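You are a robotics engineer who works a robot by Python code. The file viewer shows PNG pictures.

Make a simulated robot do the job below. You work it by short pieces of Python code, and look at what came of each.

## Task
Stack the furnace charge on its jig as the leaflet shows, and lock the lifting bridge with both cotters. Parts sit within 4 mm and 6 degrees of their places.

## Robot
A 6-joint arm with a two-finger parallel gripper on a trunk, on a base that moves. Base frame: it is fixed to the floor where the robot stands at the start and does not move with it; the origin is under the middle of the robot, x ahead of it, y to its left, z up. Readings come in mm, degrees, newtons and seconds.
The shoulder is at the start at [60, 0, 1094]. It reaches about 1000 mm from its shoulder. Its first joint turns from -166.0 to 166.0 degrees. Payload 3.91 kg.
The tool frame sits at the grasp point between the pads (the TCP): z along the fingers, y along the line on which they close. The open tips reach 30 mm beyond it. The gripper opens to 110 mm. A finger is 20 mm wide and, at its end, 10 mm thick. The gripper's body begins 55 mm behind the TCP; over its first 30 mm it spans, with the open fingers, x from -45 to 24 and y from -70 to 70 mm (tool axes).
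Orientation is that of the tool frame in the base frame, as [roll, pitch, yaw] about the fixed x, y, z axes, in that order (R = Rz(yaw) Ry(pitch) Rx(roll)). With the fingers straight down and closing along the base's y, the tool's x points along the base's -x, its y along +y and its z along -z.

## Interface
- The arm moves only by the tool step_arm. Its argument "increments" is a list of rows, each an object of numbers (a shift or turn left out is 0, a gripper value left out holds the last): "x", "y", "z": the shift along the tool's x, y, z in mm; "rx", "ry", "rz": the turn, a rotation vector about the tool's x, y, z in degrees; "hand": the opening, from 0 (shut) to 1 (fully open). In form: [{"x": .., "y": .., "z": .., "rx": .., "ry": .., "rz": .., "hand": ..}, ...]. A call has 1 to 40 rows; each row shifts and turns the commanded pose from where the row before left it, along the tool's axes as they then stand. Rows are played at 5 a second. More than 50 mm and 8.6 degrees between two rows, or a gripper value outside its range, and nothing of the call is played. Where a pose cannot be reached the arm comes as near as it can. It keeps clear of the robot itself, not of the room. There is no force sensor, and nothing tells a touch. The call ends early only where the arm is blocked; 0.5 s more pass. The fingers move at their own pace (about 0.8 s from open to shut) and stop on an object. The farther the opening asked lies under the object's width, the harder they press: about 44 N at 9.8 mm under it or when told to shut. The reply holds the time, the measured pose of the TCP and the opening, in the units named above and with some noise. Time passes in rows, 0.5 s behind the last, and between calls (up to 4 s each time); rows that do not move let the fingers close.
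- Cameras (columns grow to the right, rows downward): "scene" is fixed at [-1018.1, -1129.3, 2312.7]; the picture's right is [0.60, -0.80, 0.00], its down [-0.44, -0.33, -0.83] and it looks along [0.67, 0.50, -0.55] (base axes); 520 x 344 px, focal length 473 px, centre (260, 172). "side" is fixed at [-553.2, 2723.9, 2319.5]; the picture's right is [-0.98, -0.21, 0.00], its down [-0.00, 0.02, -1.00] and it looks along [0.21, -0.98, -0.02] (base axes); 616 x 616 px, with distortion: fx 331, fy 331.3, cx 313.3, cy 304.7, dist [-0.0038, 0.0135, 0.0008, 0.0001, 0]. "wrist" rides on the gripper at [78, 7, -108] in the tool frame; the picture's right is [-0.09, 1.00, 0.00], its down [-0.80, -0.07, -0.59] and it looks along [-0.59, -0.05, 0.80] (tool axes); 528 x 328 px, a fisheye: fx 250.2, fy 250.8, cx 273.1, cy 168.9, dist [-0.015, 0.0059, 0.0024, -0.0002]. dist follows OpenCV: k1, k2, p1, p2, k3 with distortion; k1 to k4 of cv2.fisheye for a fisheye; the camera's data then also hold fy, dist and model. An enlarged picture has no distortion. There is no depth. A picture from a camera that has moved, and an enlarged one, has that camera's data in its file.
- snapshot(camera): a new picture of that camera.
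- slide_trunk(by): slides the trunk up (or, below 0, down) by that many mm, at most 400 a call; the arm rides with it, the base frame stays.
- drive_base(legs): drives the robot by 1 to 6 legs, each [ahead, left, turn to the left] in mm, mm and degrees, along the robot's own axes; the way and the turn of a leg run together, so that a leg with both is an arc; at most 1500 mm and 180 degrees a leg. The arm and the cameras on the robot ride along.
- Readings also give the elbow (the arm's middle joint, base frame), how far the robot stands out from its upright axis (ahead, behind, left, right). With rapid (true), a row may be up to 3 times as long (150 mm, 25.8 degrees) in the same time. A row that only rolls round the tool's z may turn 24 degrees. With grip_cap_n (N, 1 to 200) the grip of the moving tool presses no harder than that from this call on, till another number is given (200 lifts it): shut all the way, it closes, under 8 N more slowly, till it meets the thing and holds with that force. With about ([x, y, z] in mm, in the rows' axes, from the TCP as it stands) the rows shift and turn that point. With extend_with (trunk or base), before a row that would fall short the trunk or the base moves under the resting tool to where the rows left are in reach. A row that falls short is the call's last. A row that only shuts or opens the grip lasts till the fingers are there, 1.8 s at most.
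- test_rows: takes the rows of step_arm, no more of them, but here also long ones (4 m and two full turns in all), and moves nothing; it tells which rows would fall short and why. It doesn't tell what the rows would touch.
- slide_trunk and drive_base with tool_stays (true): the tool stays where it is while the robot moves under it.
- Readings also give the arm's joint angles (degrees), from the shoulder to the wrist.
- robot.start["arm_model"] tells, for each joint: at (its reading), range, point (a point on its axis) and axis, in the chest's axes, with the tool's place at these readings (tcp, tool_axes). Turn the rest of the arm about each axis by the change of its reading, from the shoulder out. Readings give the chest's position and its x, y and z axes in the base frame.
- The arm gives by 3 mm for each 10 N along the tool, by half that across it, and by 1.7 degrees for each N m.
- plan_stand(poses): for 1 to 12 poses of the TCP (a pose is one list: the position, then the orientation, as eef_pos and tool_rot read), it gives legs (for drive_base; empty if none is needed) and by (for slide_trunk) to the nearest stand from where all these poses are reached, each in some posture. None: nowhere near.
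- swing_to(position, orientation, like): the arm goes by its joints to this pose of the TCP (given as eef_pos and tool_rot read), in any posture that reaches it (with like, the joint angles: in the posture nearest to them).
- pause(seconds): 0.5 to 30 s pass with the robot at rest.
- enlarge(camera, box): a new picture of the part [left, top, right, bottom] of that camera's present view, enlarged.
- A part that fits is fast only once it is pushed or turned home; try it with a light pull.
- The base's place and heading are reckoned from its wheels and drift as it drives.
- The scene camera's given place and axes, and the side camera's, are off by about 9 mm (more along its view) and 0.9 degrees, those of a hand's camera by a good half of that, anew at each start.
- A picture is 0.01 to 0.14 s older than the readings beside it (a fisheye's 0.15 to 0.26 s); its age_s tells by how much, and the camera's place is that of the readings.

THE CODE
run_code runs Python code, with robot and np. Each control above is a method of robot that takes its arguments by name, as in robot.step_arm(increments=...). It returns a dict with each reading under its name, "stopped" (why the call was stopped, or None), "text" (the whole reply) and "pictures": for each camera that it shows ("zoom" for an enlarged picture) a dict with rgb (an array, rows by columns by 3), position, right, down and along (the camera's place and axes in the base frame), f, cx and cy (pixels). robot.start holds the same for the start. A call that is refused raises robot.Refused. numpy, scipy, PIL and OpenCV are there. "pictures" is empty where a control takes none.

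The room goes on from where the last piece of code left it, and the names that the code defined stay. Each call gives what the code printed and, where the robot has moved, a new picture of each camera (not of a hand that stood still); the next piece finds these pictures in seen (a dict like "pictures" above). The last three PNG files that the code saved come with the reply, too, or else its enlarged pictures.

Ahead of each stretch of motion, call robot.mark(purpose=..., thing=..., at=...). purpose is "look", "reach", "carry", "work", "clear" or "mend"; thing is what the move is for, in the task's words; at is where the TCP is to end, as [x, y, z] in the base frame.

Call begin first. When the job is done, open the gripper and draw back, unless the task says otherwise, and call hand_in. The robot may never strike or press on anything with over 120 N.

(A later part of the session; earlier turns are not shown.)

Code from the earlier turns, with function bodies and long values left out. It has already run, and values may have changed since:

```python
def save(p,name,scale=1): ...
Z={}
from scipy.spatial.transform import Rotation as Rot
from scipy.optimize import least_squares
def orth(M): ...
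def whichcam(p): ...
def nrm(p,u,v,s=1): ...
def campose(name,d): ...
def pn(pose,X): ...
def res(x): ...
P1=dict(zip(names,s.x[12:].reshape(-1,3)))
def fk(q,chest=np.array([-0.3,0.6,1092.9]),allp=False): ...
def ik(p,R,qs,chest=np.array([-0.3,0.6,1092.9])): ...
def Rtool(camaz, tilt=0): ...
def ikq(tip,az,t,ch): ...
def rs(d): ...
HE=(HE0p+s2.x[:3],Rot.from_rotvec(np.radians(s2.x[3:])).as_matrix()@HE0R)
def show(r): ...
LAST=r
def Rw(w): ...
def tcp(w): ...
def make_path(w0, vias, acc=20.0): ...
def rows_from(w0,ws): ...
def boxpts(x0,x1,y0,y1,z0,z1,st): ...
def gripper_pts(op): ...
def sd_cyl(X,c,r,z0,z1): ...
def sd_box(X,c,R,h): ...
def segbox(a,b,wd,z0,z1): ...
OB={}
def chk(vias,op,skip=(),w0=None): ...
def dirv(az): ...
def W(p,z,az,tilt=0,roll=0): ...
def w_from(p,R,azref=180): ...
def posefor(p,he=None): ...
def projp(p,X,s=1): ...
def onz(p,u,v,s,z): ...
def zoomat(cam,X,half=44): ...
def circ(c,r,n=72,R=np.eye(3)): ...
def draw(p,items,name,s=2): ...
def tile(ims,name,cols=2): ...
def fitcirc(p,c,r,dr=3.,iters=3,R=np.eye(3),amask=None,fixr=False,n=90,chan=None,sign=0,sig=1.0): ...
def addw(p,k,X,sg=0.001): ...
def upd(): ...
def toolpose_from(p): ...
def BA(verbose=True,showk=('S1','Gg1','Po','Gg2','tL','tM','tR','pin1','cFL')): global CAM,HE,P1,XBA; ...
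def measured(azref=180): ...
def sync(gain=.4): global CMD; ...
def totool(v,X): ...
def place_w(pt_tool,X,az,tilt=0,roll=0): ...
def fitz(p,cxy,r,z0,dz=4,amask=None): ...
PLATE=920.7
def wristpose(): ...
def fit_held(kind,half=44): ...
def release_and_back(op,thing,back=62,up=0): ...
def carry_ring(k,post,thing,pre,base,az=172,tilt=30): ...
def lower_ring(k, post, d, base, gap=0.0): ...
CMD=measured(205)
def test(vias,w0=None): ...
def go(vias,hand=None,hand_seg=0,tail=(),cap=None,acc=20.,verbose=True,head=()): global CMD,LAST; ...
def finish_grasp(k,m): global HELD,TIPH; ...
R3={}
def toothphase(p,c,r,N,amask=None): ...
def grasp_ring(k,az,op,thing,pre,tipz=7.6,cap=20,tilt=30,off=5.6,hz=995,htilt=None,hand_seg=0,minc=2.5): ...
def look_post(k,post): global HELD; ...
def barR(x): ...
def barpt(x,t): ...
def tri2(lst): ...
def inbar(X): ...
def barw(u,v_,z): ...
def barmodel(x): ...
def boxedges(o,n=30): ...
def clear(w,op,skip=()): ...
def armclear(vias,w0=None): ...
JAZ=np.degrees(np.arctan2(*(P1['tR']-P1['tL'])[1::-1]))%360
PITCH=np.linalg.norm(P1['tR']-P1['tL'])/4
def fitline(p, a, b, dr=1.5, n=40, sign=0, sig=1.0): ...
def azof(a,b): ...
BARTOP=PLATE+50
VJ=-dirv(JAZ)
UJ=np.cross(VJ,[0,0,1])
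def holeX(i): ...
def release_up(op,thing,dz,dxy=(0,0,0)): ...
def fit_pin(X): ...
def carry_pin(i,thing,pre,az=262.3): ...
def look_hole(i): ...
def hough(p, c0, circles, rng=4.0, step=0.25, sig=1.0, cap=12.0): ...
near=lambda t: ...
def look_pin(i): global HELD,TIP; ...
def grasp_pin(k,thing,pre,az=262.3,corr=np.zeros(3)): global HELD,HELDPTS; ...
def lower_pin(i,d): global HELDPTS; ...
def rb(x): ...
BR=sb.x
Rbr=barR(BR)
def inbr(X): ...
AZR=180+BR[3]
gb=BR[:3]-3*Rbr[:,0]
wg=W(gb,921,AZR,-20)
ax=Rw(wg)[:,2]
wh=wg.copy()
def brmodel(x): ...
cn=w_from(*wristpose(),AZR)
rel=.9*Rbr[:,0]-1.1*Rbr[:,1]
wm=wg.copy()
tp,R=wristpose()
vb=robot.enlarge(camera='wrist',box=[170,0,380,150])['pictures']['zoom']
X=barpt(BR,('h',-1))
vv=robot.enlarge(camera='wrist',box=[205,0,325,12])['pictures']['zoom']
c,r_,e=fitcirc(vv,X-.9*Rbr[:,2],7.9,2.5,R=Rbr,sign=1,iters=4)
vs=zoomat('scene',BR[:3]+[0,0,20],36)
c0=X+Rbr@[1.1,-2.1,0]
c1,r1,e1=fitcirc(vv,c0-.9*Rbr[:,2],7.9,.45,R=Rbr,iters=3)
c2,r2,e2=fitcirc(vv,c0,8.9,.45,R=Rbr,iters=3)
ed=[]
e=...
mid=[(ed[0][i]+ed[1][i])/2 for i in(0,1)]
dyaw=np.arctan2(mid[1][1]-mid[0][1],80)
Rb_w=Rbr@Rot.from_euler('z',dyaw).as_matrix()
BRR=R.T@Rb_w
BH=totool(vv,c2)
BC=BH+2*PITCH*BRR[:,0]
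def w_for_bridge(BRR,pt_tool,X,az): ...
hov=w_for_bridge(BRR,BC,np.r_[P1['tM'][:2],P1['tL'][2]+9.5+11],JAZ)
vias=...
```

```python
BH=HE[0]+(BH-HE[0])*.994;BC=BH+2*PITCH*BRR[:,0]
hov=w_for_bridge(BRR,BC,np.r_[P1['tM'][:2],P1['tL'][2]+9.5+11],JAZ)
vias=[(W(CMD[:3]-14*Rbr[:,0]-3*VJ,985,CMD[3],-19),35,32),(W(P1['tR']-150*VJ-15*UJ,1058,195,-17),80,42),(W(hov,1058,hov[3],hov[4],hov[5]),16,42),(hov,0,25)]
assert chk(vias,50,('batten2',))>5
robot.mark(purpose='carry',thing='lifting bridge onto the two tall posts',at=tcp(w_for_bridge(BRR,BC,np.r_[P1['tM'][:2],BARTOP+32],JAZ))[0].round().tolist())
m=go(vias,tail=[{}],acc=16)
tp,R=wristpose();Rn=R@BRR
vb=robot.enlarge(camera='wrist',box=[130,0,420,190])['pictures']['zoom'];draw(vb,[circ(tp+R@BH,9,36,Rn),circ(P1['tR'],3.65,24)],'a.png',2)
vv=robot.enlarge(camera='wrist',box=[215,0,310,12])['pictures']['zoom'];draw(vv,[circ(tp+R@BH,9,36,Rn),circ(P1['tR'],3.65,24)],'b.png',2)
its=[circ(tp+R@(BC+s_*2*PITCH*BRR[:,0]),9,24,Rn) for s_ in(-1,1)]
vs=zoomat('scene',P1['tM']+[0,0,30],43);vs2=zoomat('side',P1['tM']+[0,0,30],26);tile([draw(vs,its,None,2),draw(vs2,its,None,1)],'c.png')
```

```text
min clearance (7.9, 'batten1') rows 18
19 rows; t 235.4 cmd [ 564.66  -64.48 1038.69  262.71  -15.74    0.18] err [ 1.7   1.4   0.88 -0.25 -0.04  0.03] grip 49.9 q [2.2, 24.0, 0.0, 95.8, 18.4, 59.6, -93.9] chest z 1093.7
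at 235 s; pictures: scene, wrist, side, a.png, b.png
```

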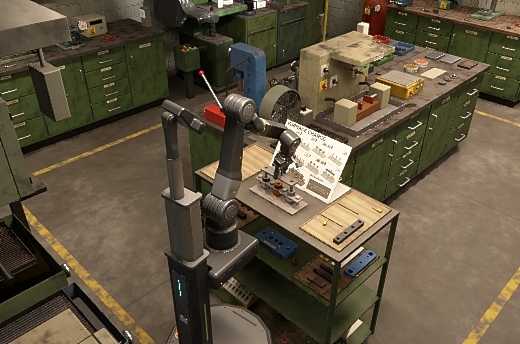

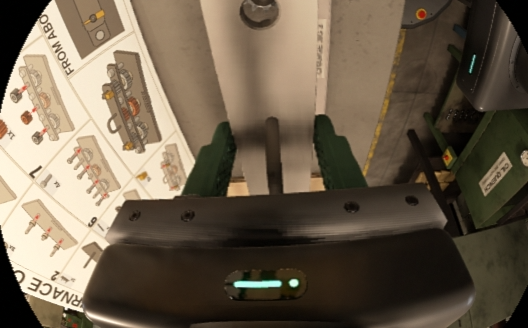

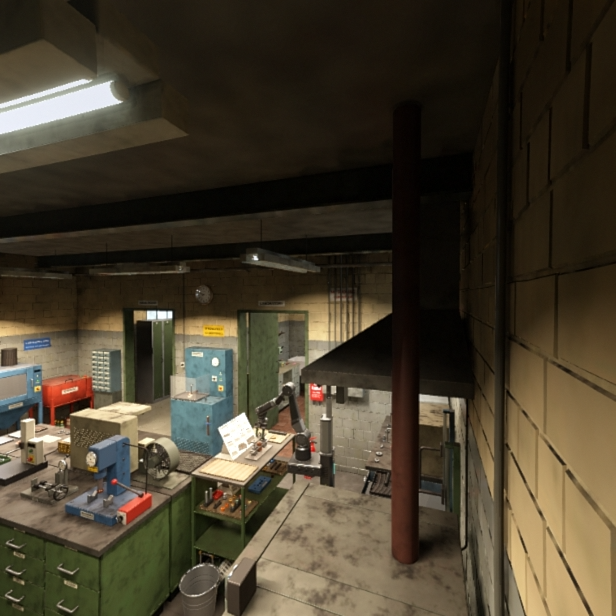

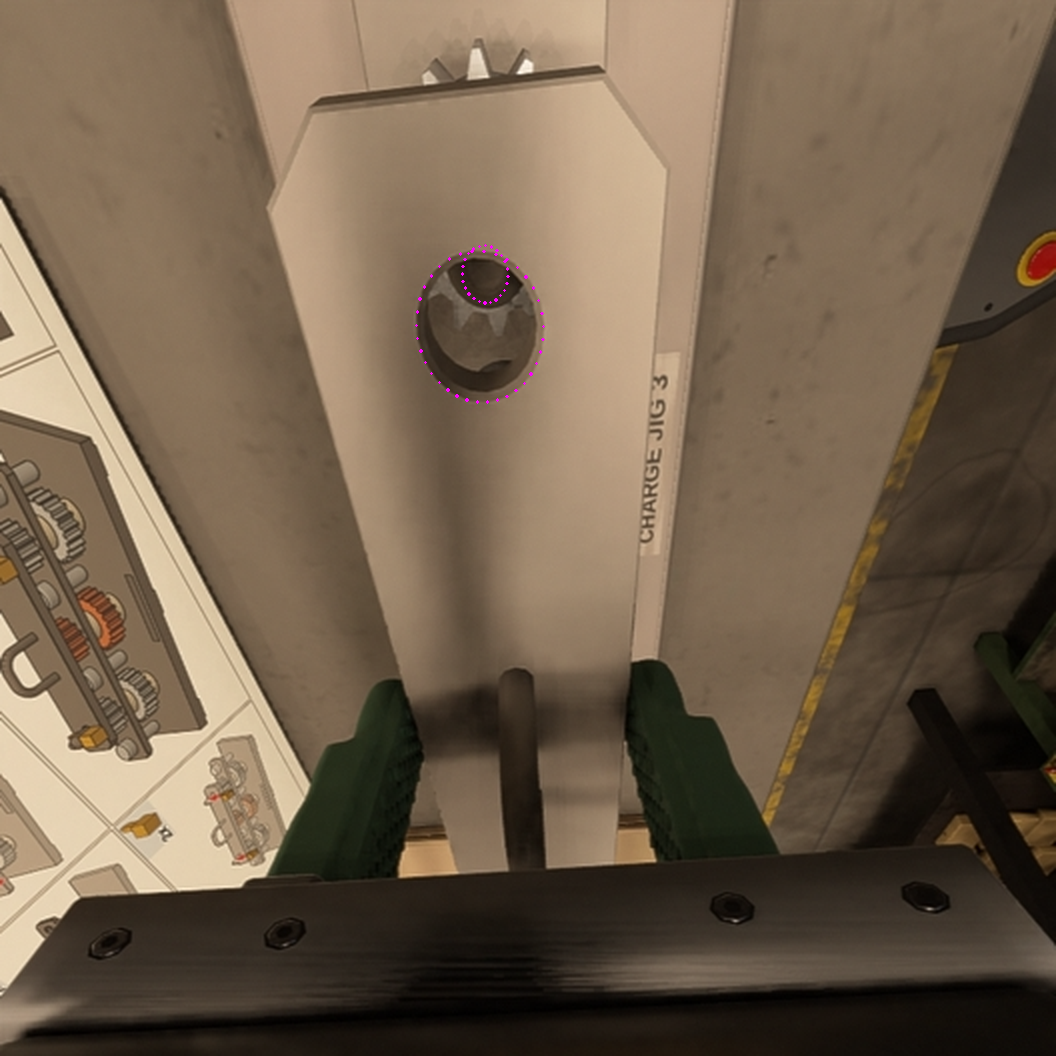

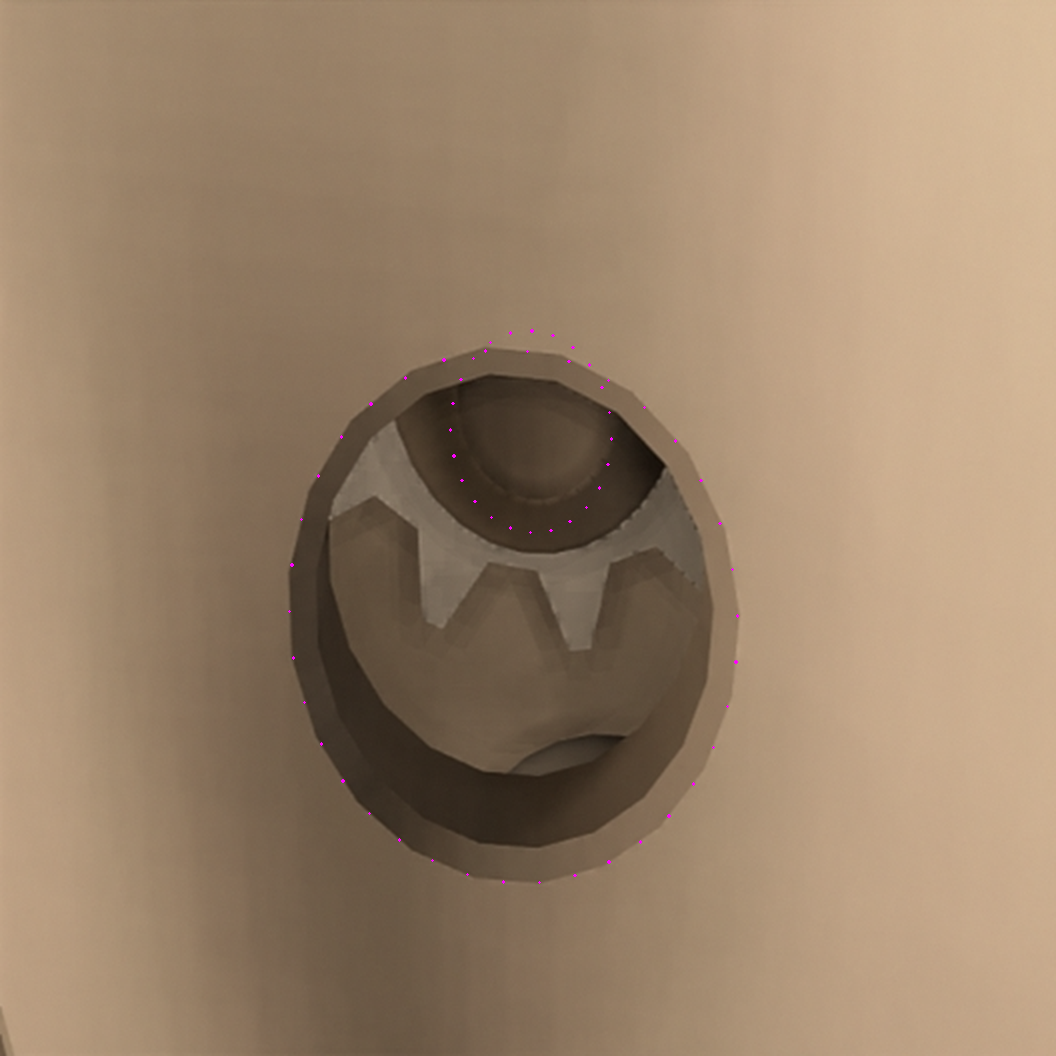

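```python
am=lambda a:np.abs((a-82+180)%360-180)<62
cq,s1,s2=hough(vv,P1['tR']-[0,0,5.2],[(6.95,0,am),(3.7,5.2,am)],3.5);print(cq-P1['tR'],s1,s2)
hole=tp+R@BH;dxy=cq-hole;print('offset',dxy)
a,b,e=fitline(vb,onz(vb,661,640,2,PLATE),onz(vb,731,15,2,PLATE),3,sign=-1);print('jig front edge',azof(a,b),e)
a,b,e=fitline(vb,onz(vb,270,170,2,PLATE),onz(vb,230,10,2,PLATE),3,sign=1);print('jig back edge',azof(a,b),e)
print('bridge az',azof(tp+R@BC,hole),'pitch',np.degrees(np.arcsin(Rn[2,0])),'z',hole[2])
draw(vv,[circ(cq,6.95,36),circ(cq+[0,0,5.2],3.7,24)],'d.png',1)
draw(vs,its,'e.png',3);draw(vs2,its,'f.png',2)
```

```text
[-0.37 -1.   -5.2 ] 3.06 2.33
offset [ -1.09  -2.37 -26.45]
jig front edge 262.5479029176279 0.20594461246999907
jig back edge 260.15540797980964 0.007999369139264134
bridge az 262.0071939256952 pitch 0.04171589981942165 z 1047.4883715145697
at 235 s; pictures: d.png, e.png, f.png
```

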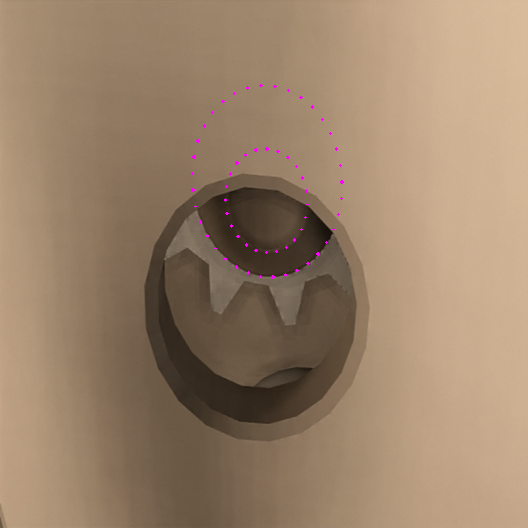

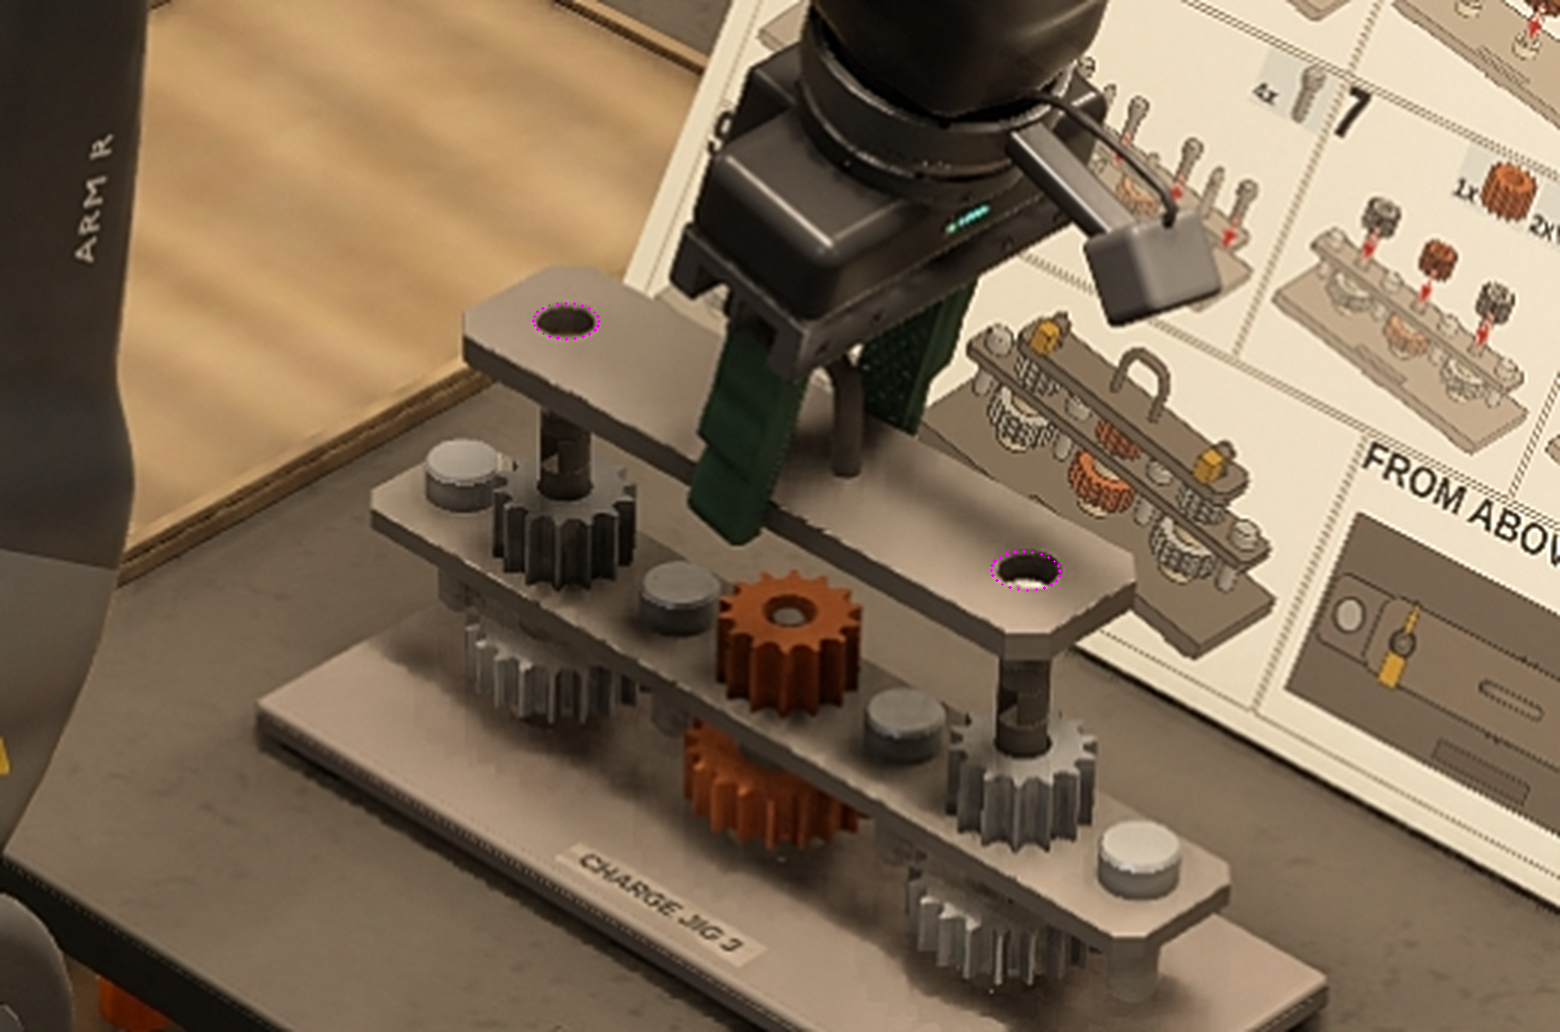

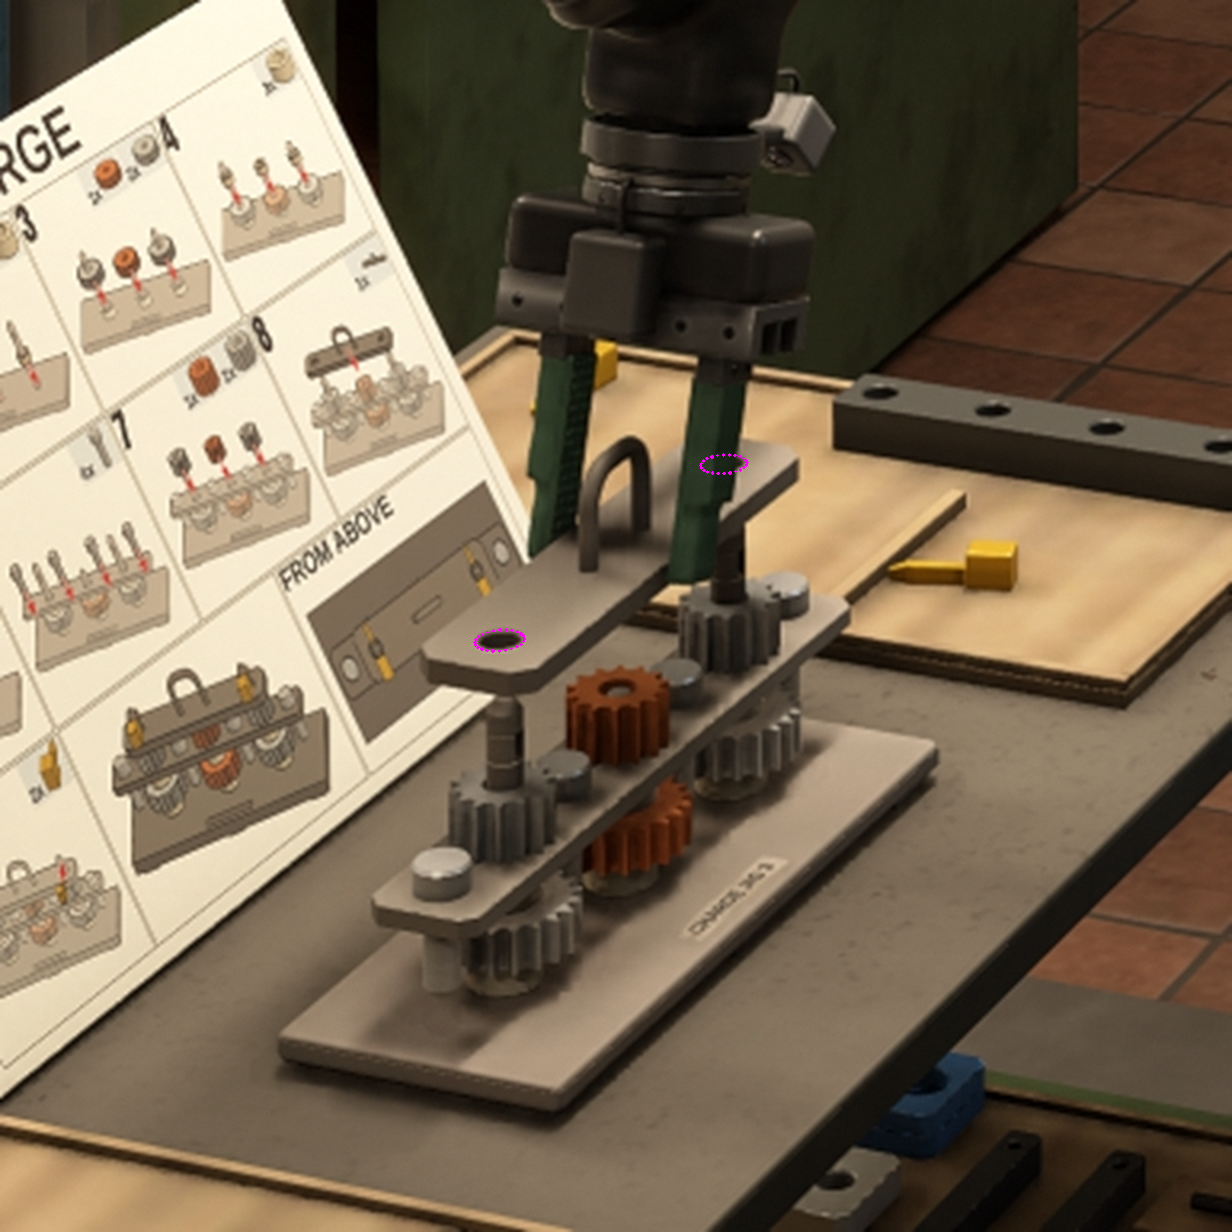

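```python
p_c,R_c=tcp(CMD);hole_c=p_c+R_c@BH
x1=place_w(BH,hole_c+[-1.0,-2.15,-5],CMD[3]+.35,CMD[4],CMD[5])
znow=hole[2]+(LAST['eef_pos'][2]-tp[2])/3+(p_c[2]-tp[2])/3
x2=x1.copy();x2[2]=CMD[2]-24;x3=x1.copy();x3[2]=CMD[2]+(BARTOP+22.5+9.3-znow)
m=go([(x1,3,9),(x2,0,8),(x3,0,11)],tail=[{}])
tp,R=wristpose();print('bridge top by hand',(tp+R@BH)[2],(tp+R@BC)[2])
vs=zoomat('scene',P1['tM']+[0,0,10],43);draw(vs,[circ(np.r_[P1[k][:2],1003],9,24) for k in('tL','tR')],'a.png',3)
vs2=zoomat('side',P1['tM']+[0,0,10],26);save(vs2,'b.png',2)
```

```text
7 rows; t 236.9 cmd [563.16 -66.57 993.92 263.06 -15.74   0.18] err [ 0.96  1.48  0.82 -0.14 -0.07 -0.05] grip 49.9 q [2.5, 28.5, 0.0, 98.4, 19.8, 53.3, -97.1] chest z 1093.7
bridge top by hand 1002.3961321561846 1002.5000963170769
at 237 s; pictures: scene, wrist, side, a.png, b.png
```

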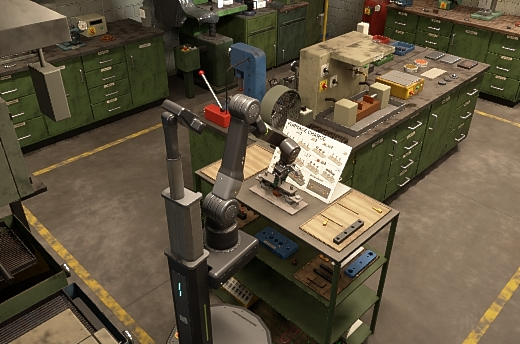

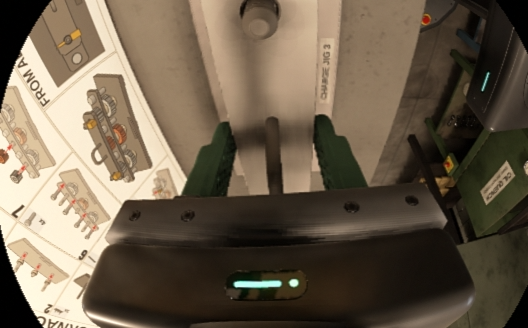

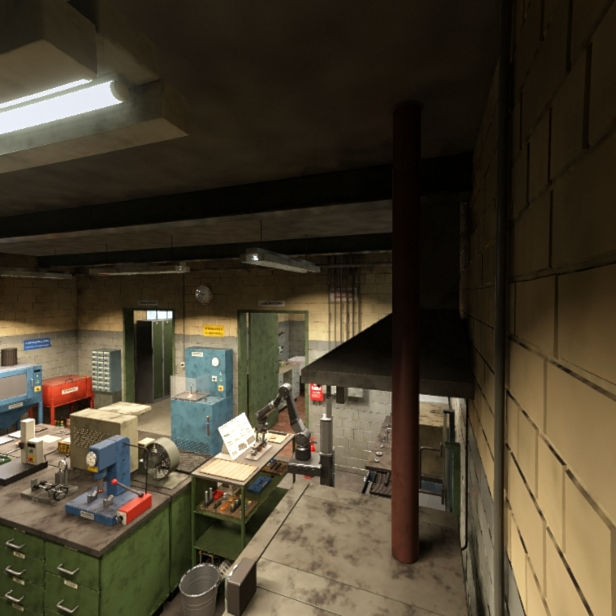

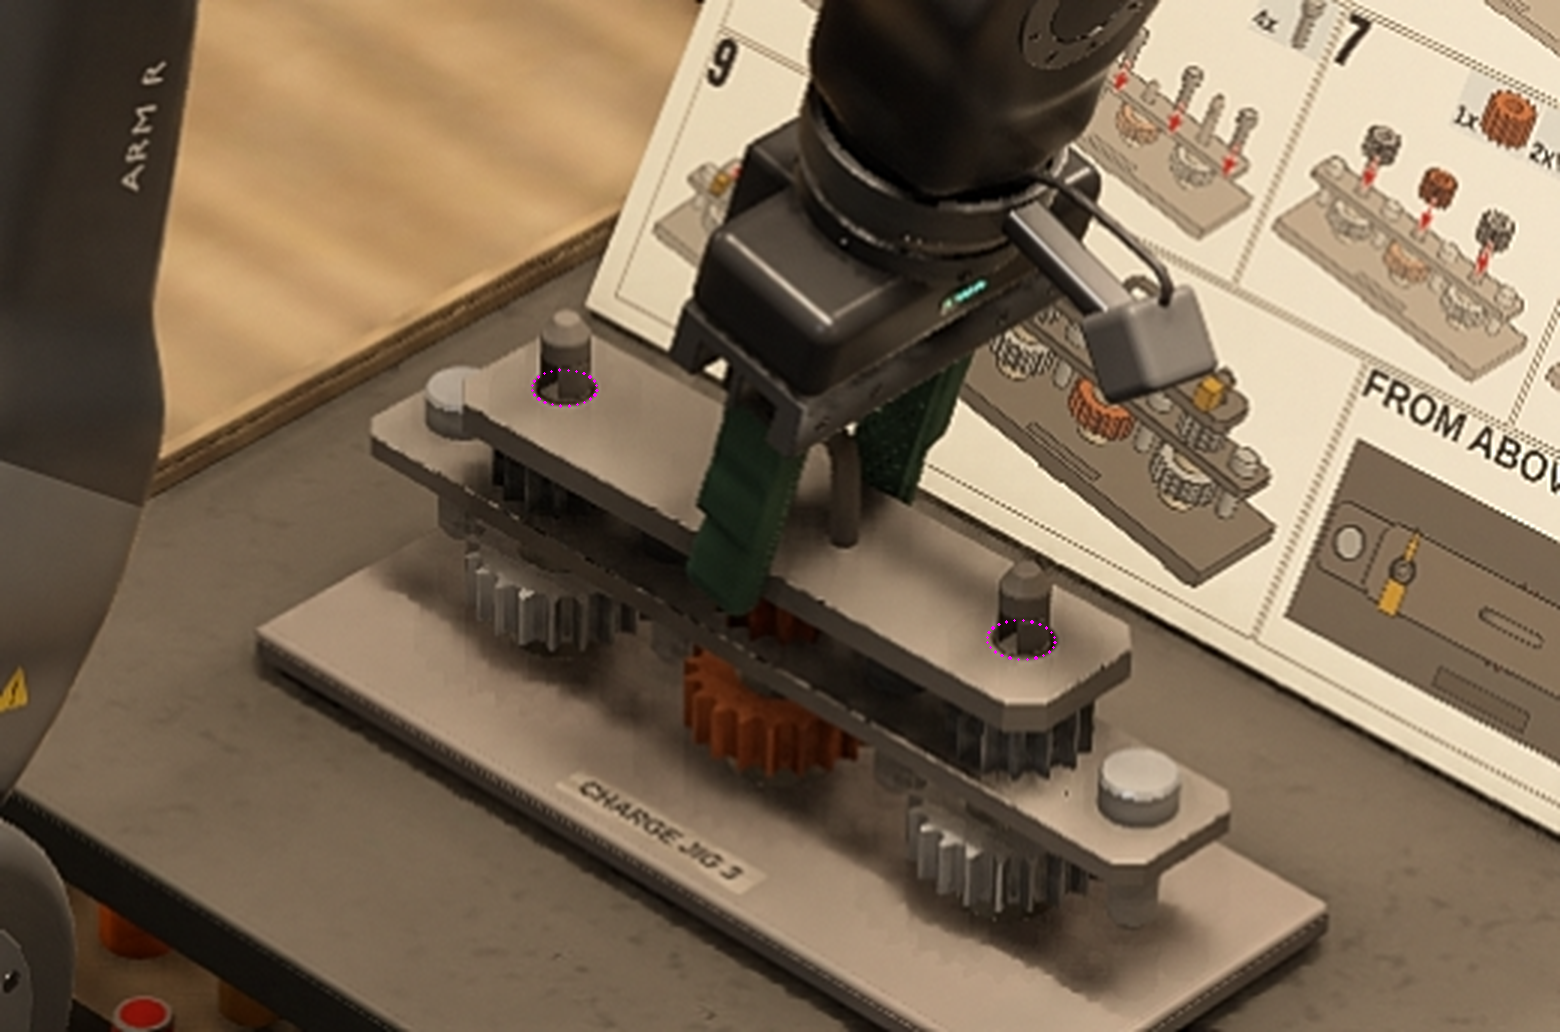

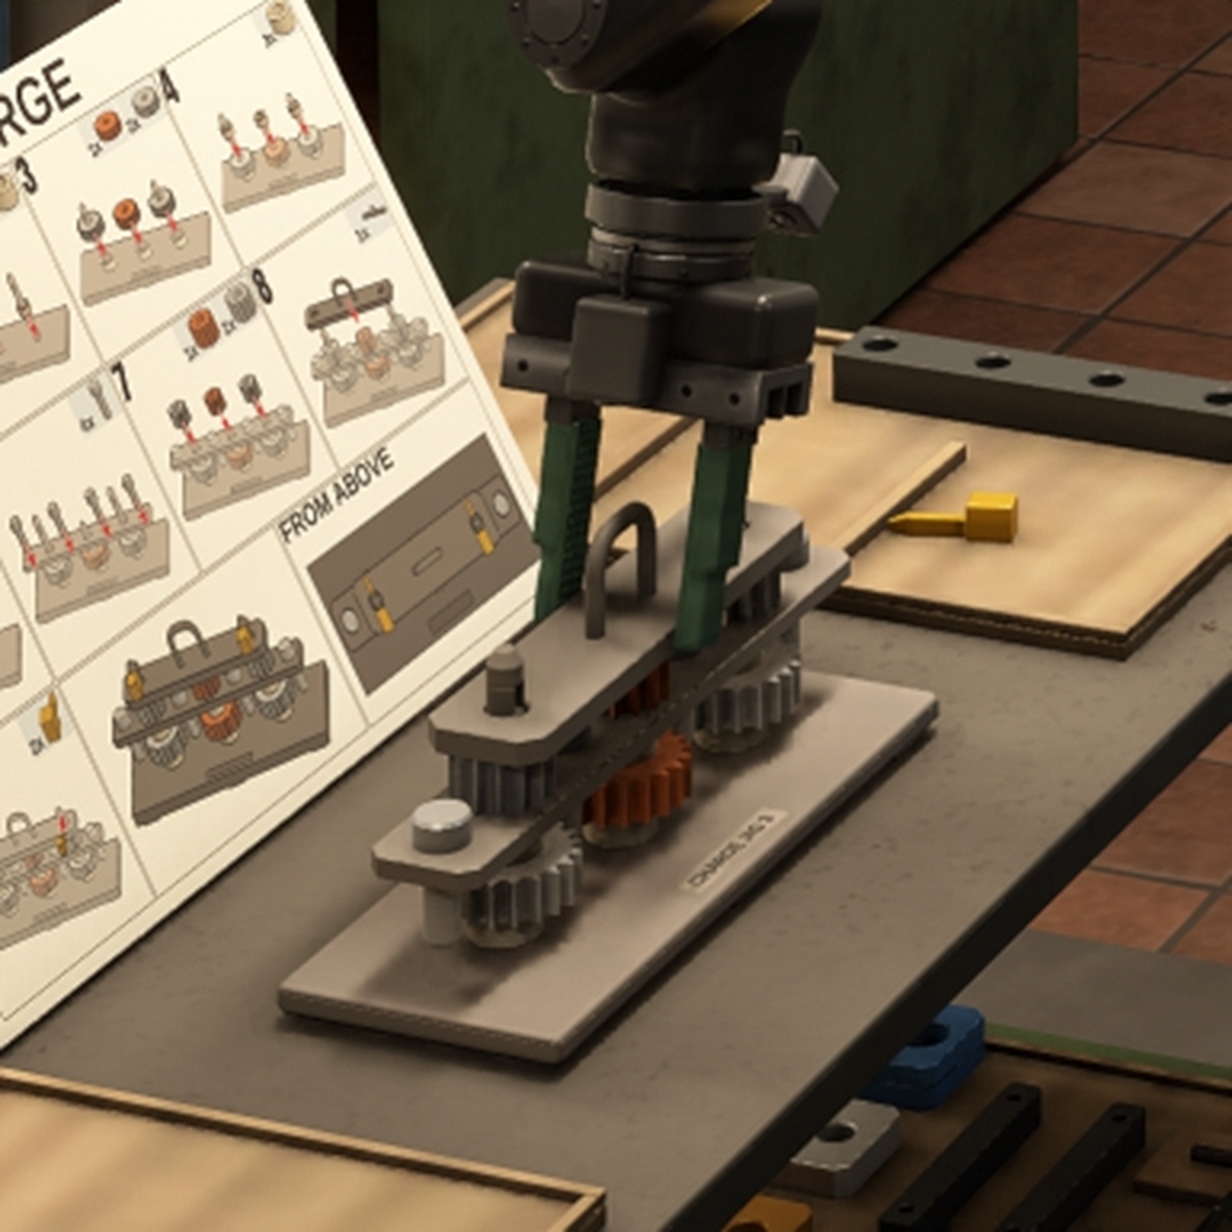

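```python
save(R3['cot1b'],'a.png',2);save(R3['cot2b'],'b.png',2)
Z['c2S']=zoomat('scene',[762,-508,925],14);save(Z['c2S'],'c.png',2)
Z['c1S']=zoomat('scene',[530,-356,925],14)
```

```text
at 237 s; pictures: a.png, b.png, c.png
```

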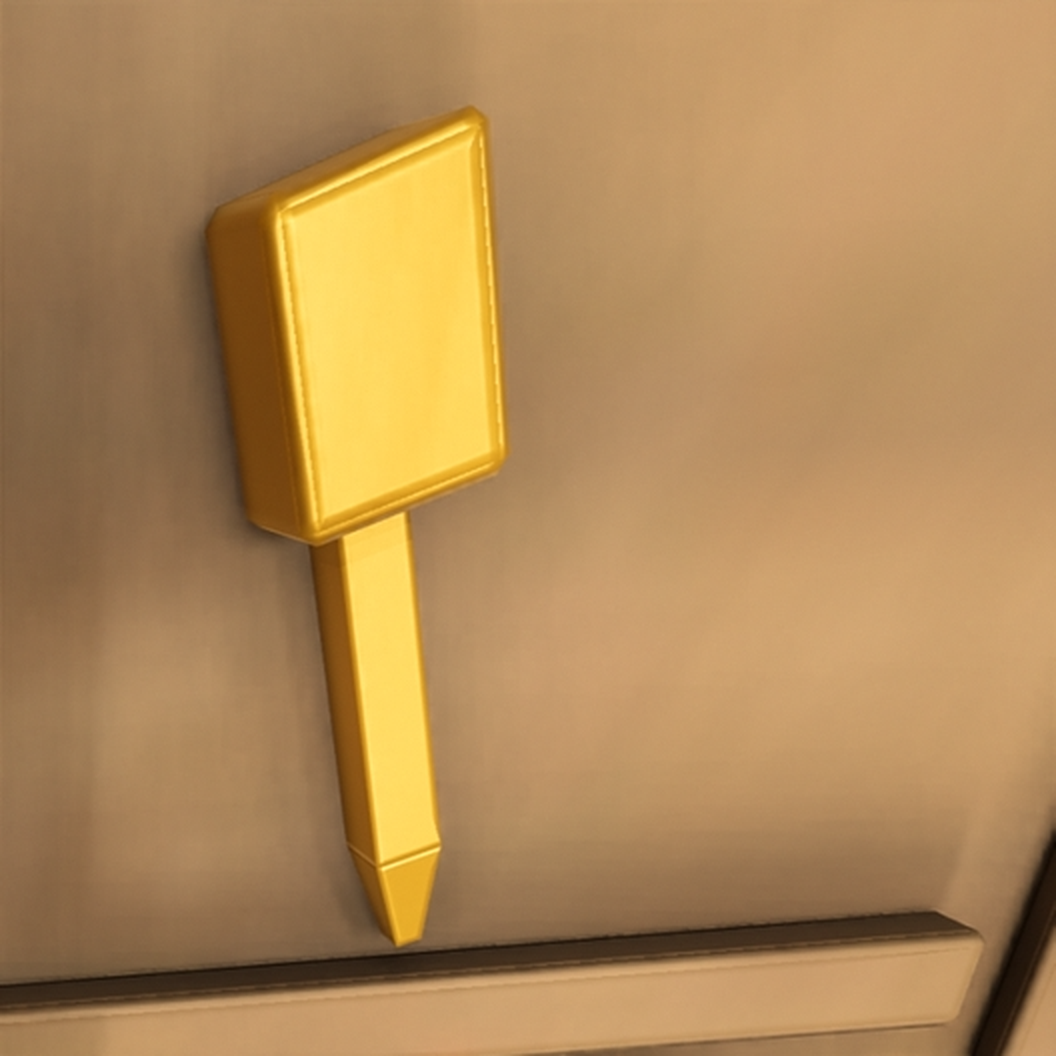

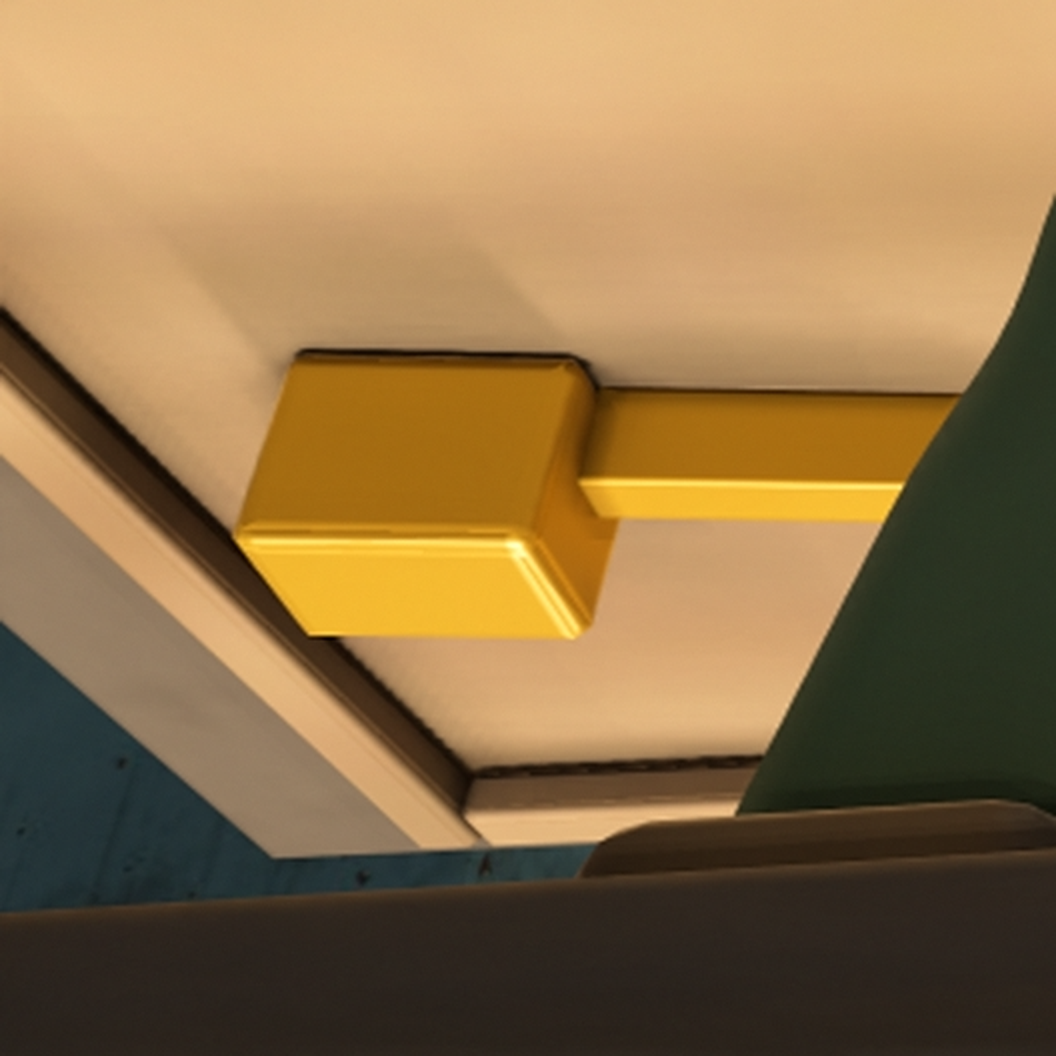

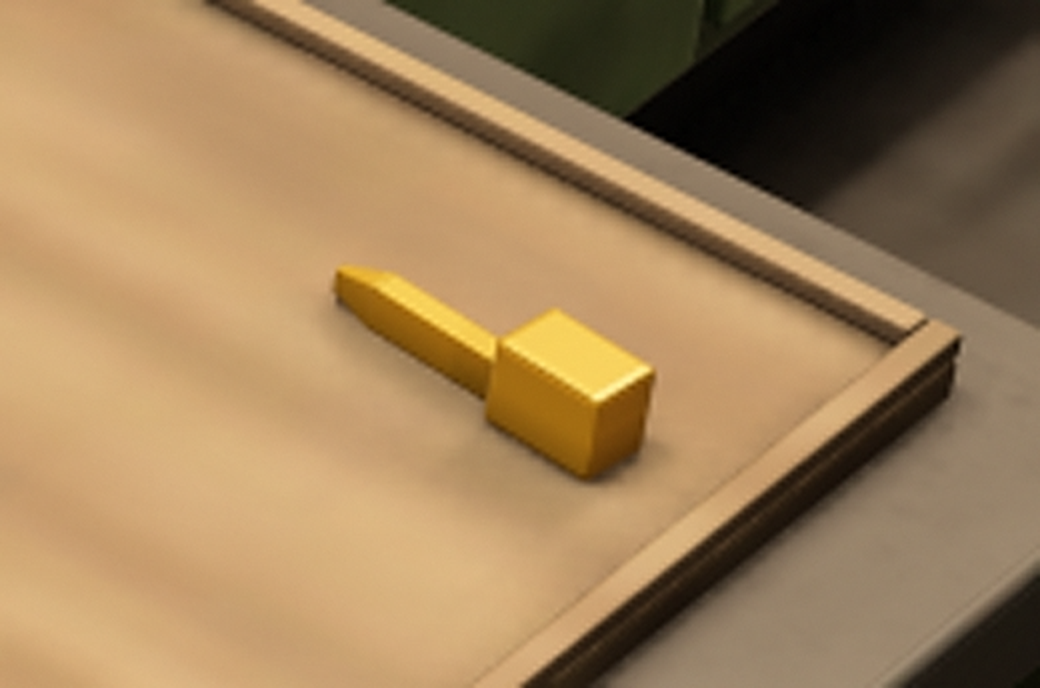

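```python
# shape: Lh,Wh,Hh, wb, zb0, zb1, L1, L2, wt, zt0, zt1
def cpt(S,t):
    Lh,Wh,Hh,wb,z0,z1,L1,L2,wt,t0,t1=S;k,sy,top=t
    if k=='rear': return np.array([-Lh,sy*Wh/2,Hh*top])
    if k=='front': return np.array([0,sy*Wh/2,Hh*top])
    if k=='root': return np.array([0,sy*wb/2,z1 if top else z0])
    if k=='tap': return np.array([L1,sy*wb/2,z1 if top else z0])
    return np.array([L2,sy*wt/2,t1 if top else t0])
cob=[]
def addc(ci,p,s_,lst):
    for q,t in lst: cob.append((ci,p,s_,q,t))
addc(0,R3['cot1'],2,[((418,342),('rear',-1,1)),((548,286),('rear',1,1)),((641,495),('front',1,1)),((515,551),('front',-1,1)),((678,284),('rear',1,0)),((763,485),('front',1,0)),((622,533),('root',-1,1)),((668,516),('root',1,1)),((733,511),('root',1,0)),((740,800),('tap',-1,1)),((781,783),('tap',1,1)),((846,768),('tap',1,0)),((810,872),('tip',-1,1)),((826,866),('tip',1,1)),((857,858),('tip',1,0))])
addc(0,R3['cot1b'],2,[((272,205),('rear',-1,1)),((486,107),('rear',1,1)),((508,467),('front',1,1)),((313,545),('front',-1,1)),((205,222),('rear',-1,0)),((248,524),('front',-1,0)),((342,537),('root',-1,1)),((409,511),('root',1,1)),((380,866),('tap',-1,1)),((441,846),('tap',1,1)),((349,846),('tap',-1,0)),((398,946),('tip',-1,1)),((420,940),('tip',1,1))])
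addc(1,R3['cot2b'],2,[((297,352),('rear',1,0)),((578,357),('front',1,0)),((236,538),('rear',1,1)),((528,543),('front',1,1)),((308,637),('rear',-1,1)),((587,638),('front',-1,1)),((579,481),('root',1,1)),((603,517),('root',-1,1)),((600,391),('root',1,0))])
addc(1,Z['c2S'],2,[((498,345),('front',1,1)),((556,308),('front',-1,1)),((656,368),('rear',-1,1)),((594,402),('rear',1,1)),((589,480),('rear',1,0)),((485,416),('front',1,0)),((641,445),('rear',-1,0)),((341,268),('tip',0,1)),((378,283),('tap',1,1))])
addc(1,R3['br5'],3,[((410,257),('tip',0,1)),((391,198),('tap',0,1)),((368,48),('root',0,1))])
views=[R3['cot1'],R3['cot1b'],R3['cot2b'],Z['c2S'],R3['br5']]
def cworld(x,ci,l): return np.r_[x[3*ci:3*ci+2],x[6]]+Rot.from_euler('z',x[3*ci+2],degrees=True).apply(l)
def rc(x):
    r=[]
    for ci,p,s_,q,t in cob:
        vi=[i for i,w_ in enumerate(views) if w_ is p][0];X=cworld(x,ci,cpt(x[7:18],t))+x[18+3*vi:21+3*vi];o=posefor(p)[0]
        r.append((projp(p,X,s_)-q)/s_/p['f']*np.linalg.norm(X-o)/(.5 if vi==3 else .2))
    return np.r_[np.concatenate(r),x[18:]/.8,(x[6]-913)/.5]
sc=least_squares(rc,np.r_[528,-356,5,762,-508,80,913,20,14,16,5,.5,8.5,26,33,1.5,2,6,np.zeros(15)],loss='soft_l1');CX=sc.x;CS=CX[7:18].copy()
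print('poses',CX[:7]);print('Lh,Wh,Hh, wb, zb0, zb1, L1, L2, wt, zt0, zt1',CS);print(CX[18:].reshape(-1,3),sc.cost,len(sc.fun))
def cotedges(S,n=14):
    E=[];add=lambda a,b:E.append(np.linspace(cpt(S,a),cpt(S,b),n))
    for sy in(-1,1):
        for top in(0,1):
            add(('rear',sy,top),('front',sy,top));add(('root',sy,top),('tap',sy,top));E.append(np.linspace(cpt(S,('tap',sy,top)),cpt(S,('tip',sy,top)),4))
    for k in('rear','front'): add((k,-1,1),(k,1,1))
    add(('rear',-1,0),('rear',1,0))
    return np.vstack(E)
draw(R3['cot1b'],[cworld(CX,0,cotedges(CS))+CX[21:24]],'a.png',2);draw(R3['cot1'],[cworld(CX,0,cotedges(CS))+CX[18:21]],'b.png',2)
vv=Z['stack'];its=[]
for k in('tL','tR'):
    for z in(1003.5,1014): its.append(circ(np.r_[P1[k][:2],z],6.95,12))
    for s_ in(-1,1): its.append(np.array([np.r_[(P1[k]-6.1*UJ+s_*3.3*VJ)[:2],z] for z in np.linspace(1003.5,1014,5)]))
im=draw(vv,its,None,10);u_,v_=projp(vv,P1['tR']-[0,0,15],10);u2,v2_=projp(vv,P1['tL']-[0,0,15],10);tile([im.crop((u2-250,v2_-300,u2+250,v2_+300)),im.crop((u_-250,v_-300,u_+250,v_+300))],'c.png')
```

```text
poses [ 529.72 -357.06    8.    765.24 -508.72   75.35  912.77]
Lh,Wh,Hh, wb, zb0, zb1, L1, L2, wt, zt0, zt1 [19.4  12.95 15.17  4.7  -0.15  7.65 25.72 33.8   1.71  1.22  5.21]
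[[ 0.07  2.33 -0.54]
 [-0.07 -2.33  0.35]
 [-0.13 -0.83  0.45]
 [ 0.05 -0.11 -0.03]
 [ 0.08  1.33 -3.02]] 71.2457774369417 114
at 237 s; pictures: a.png, b.png, c.png
```

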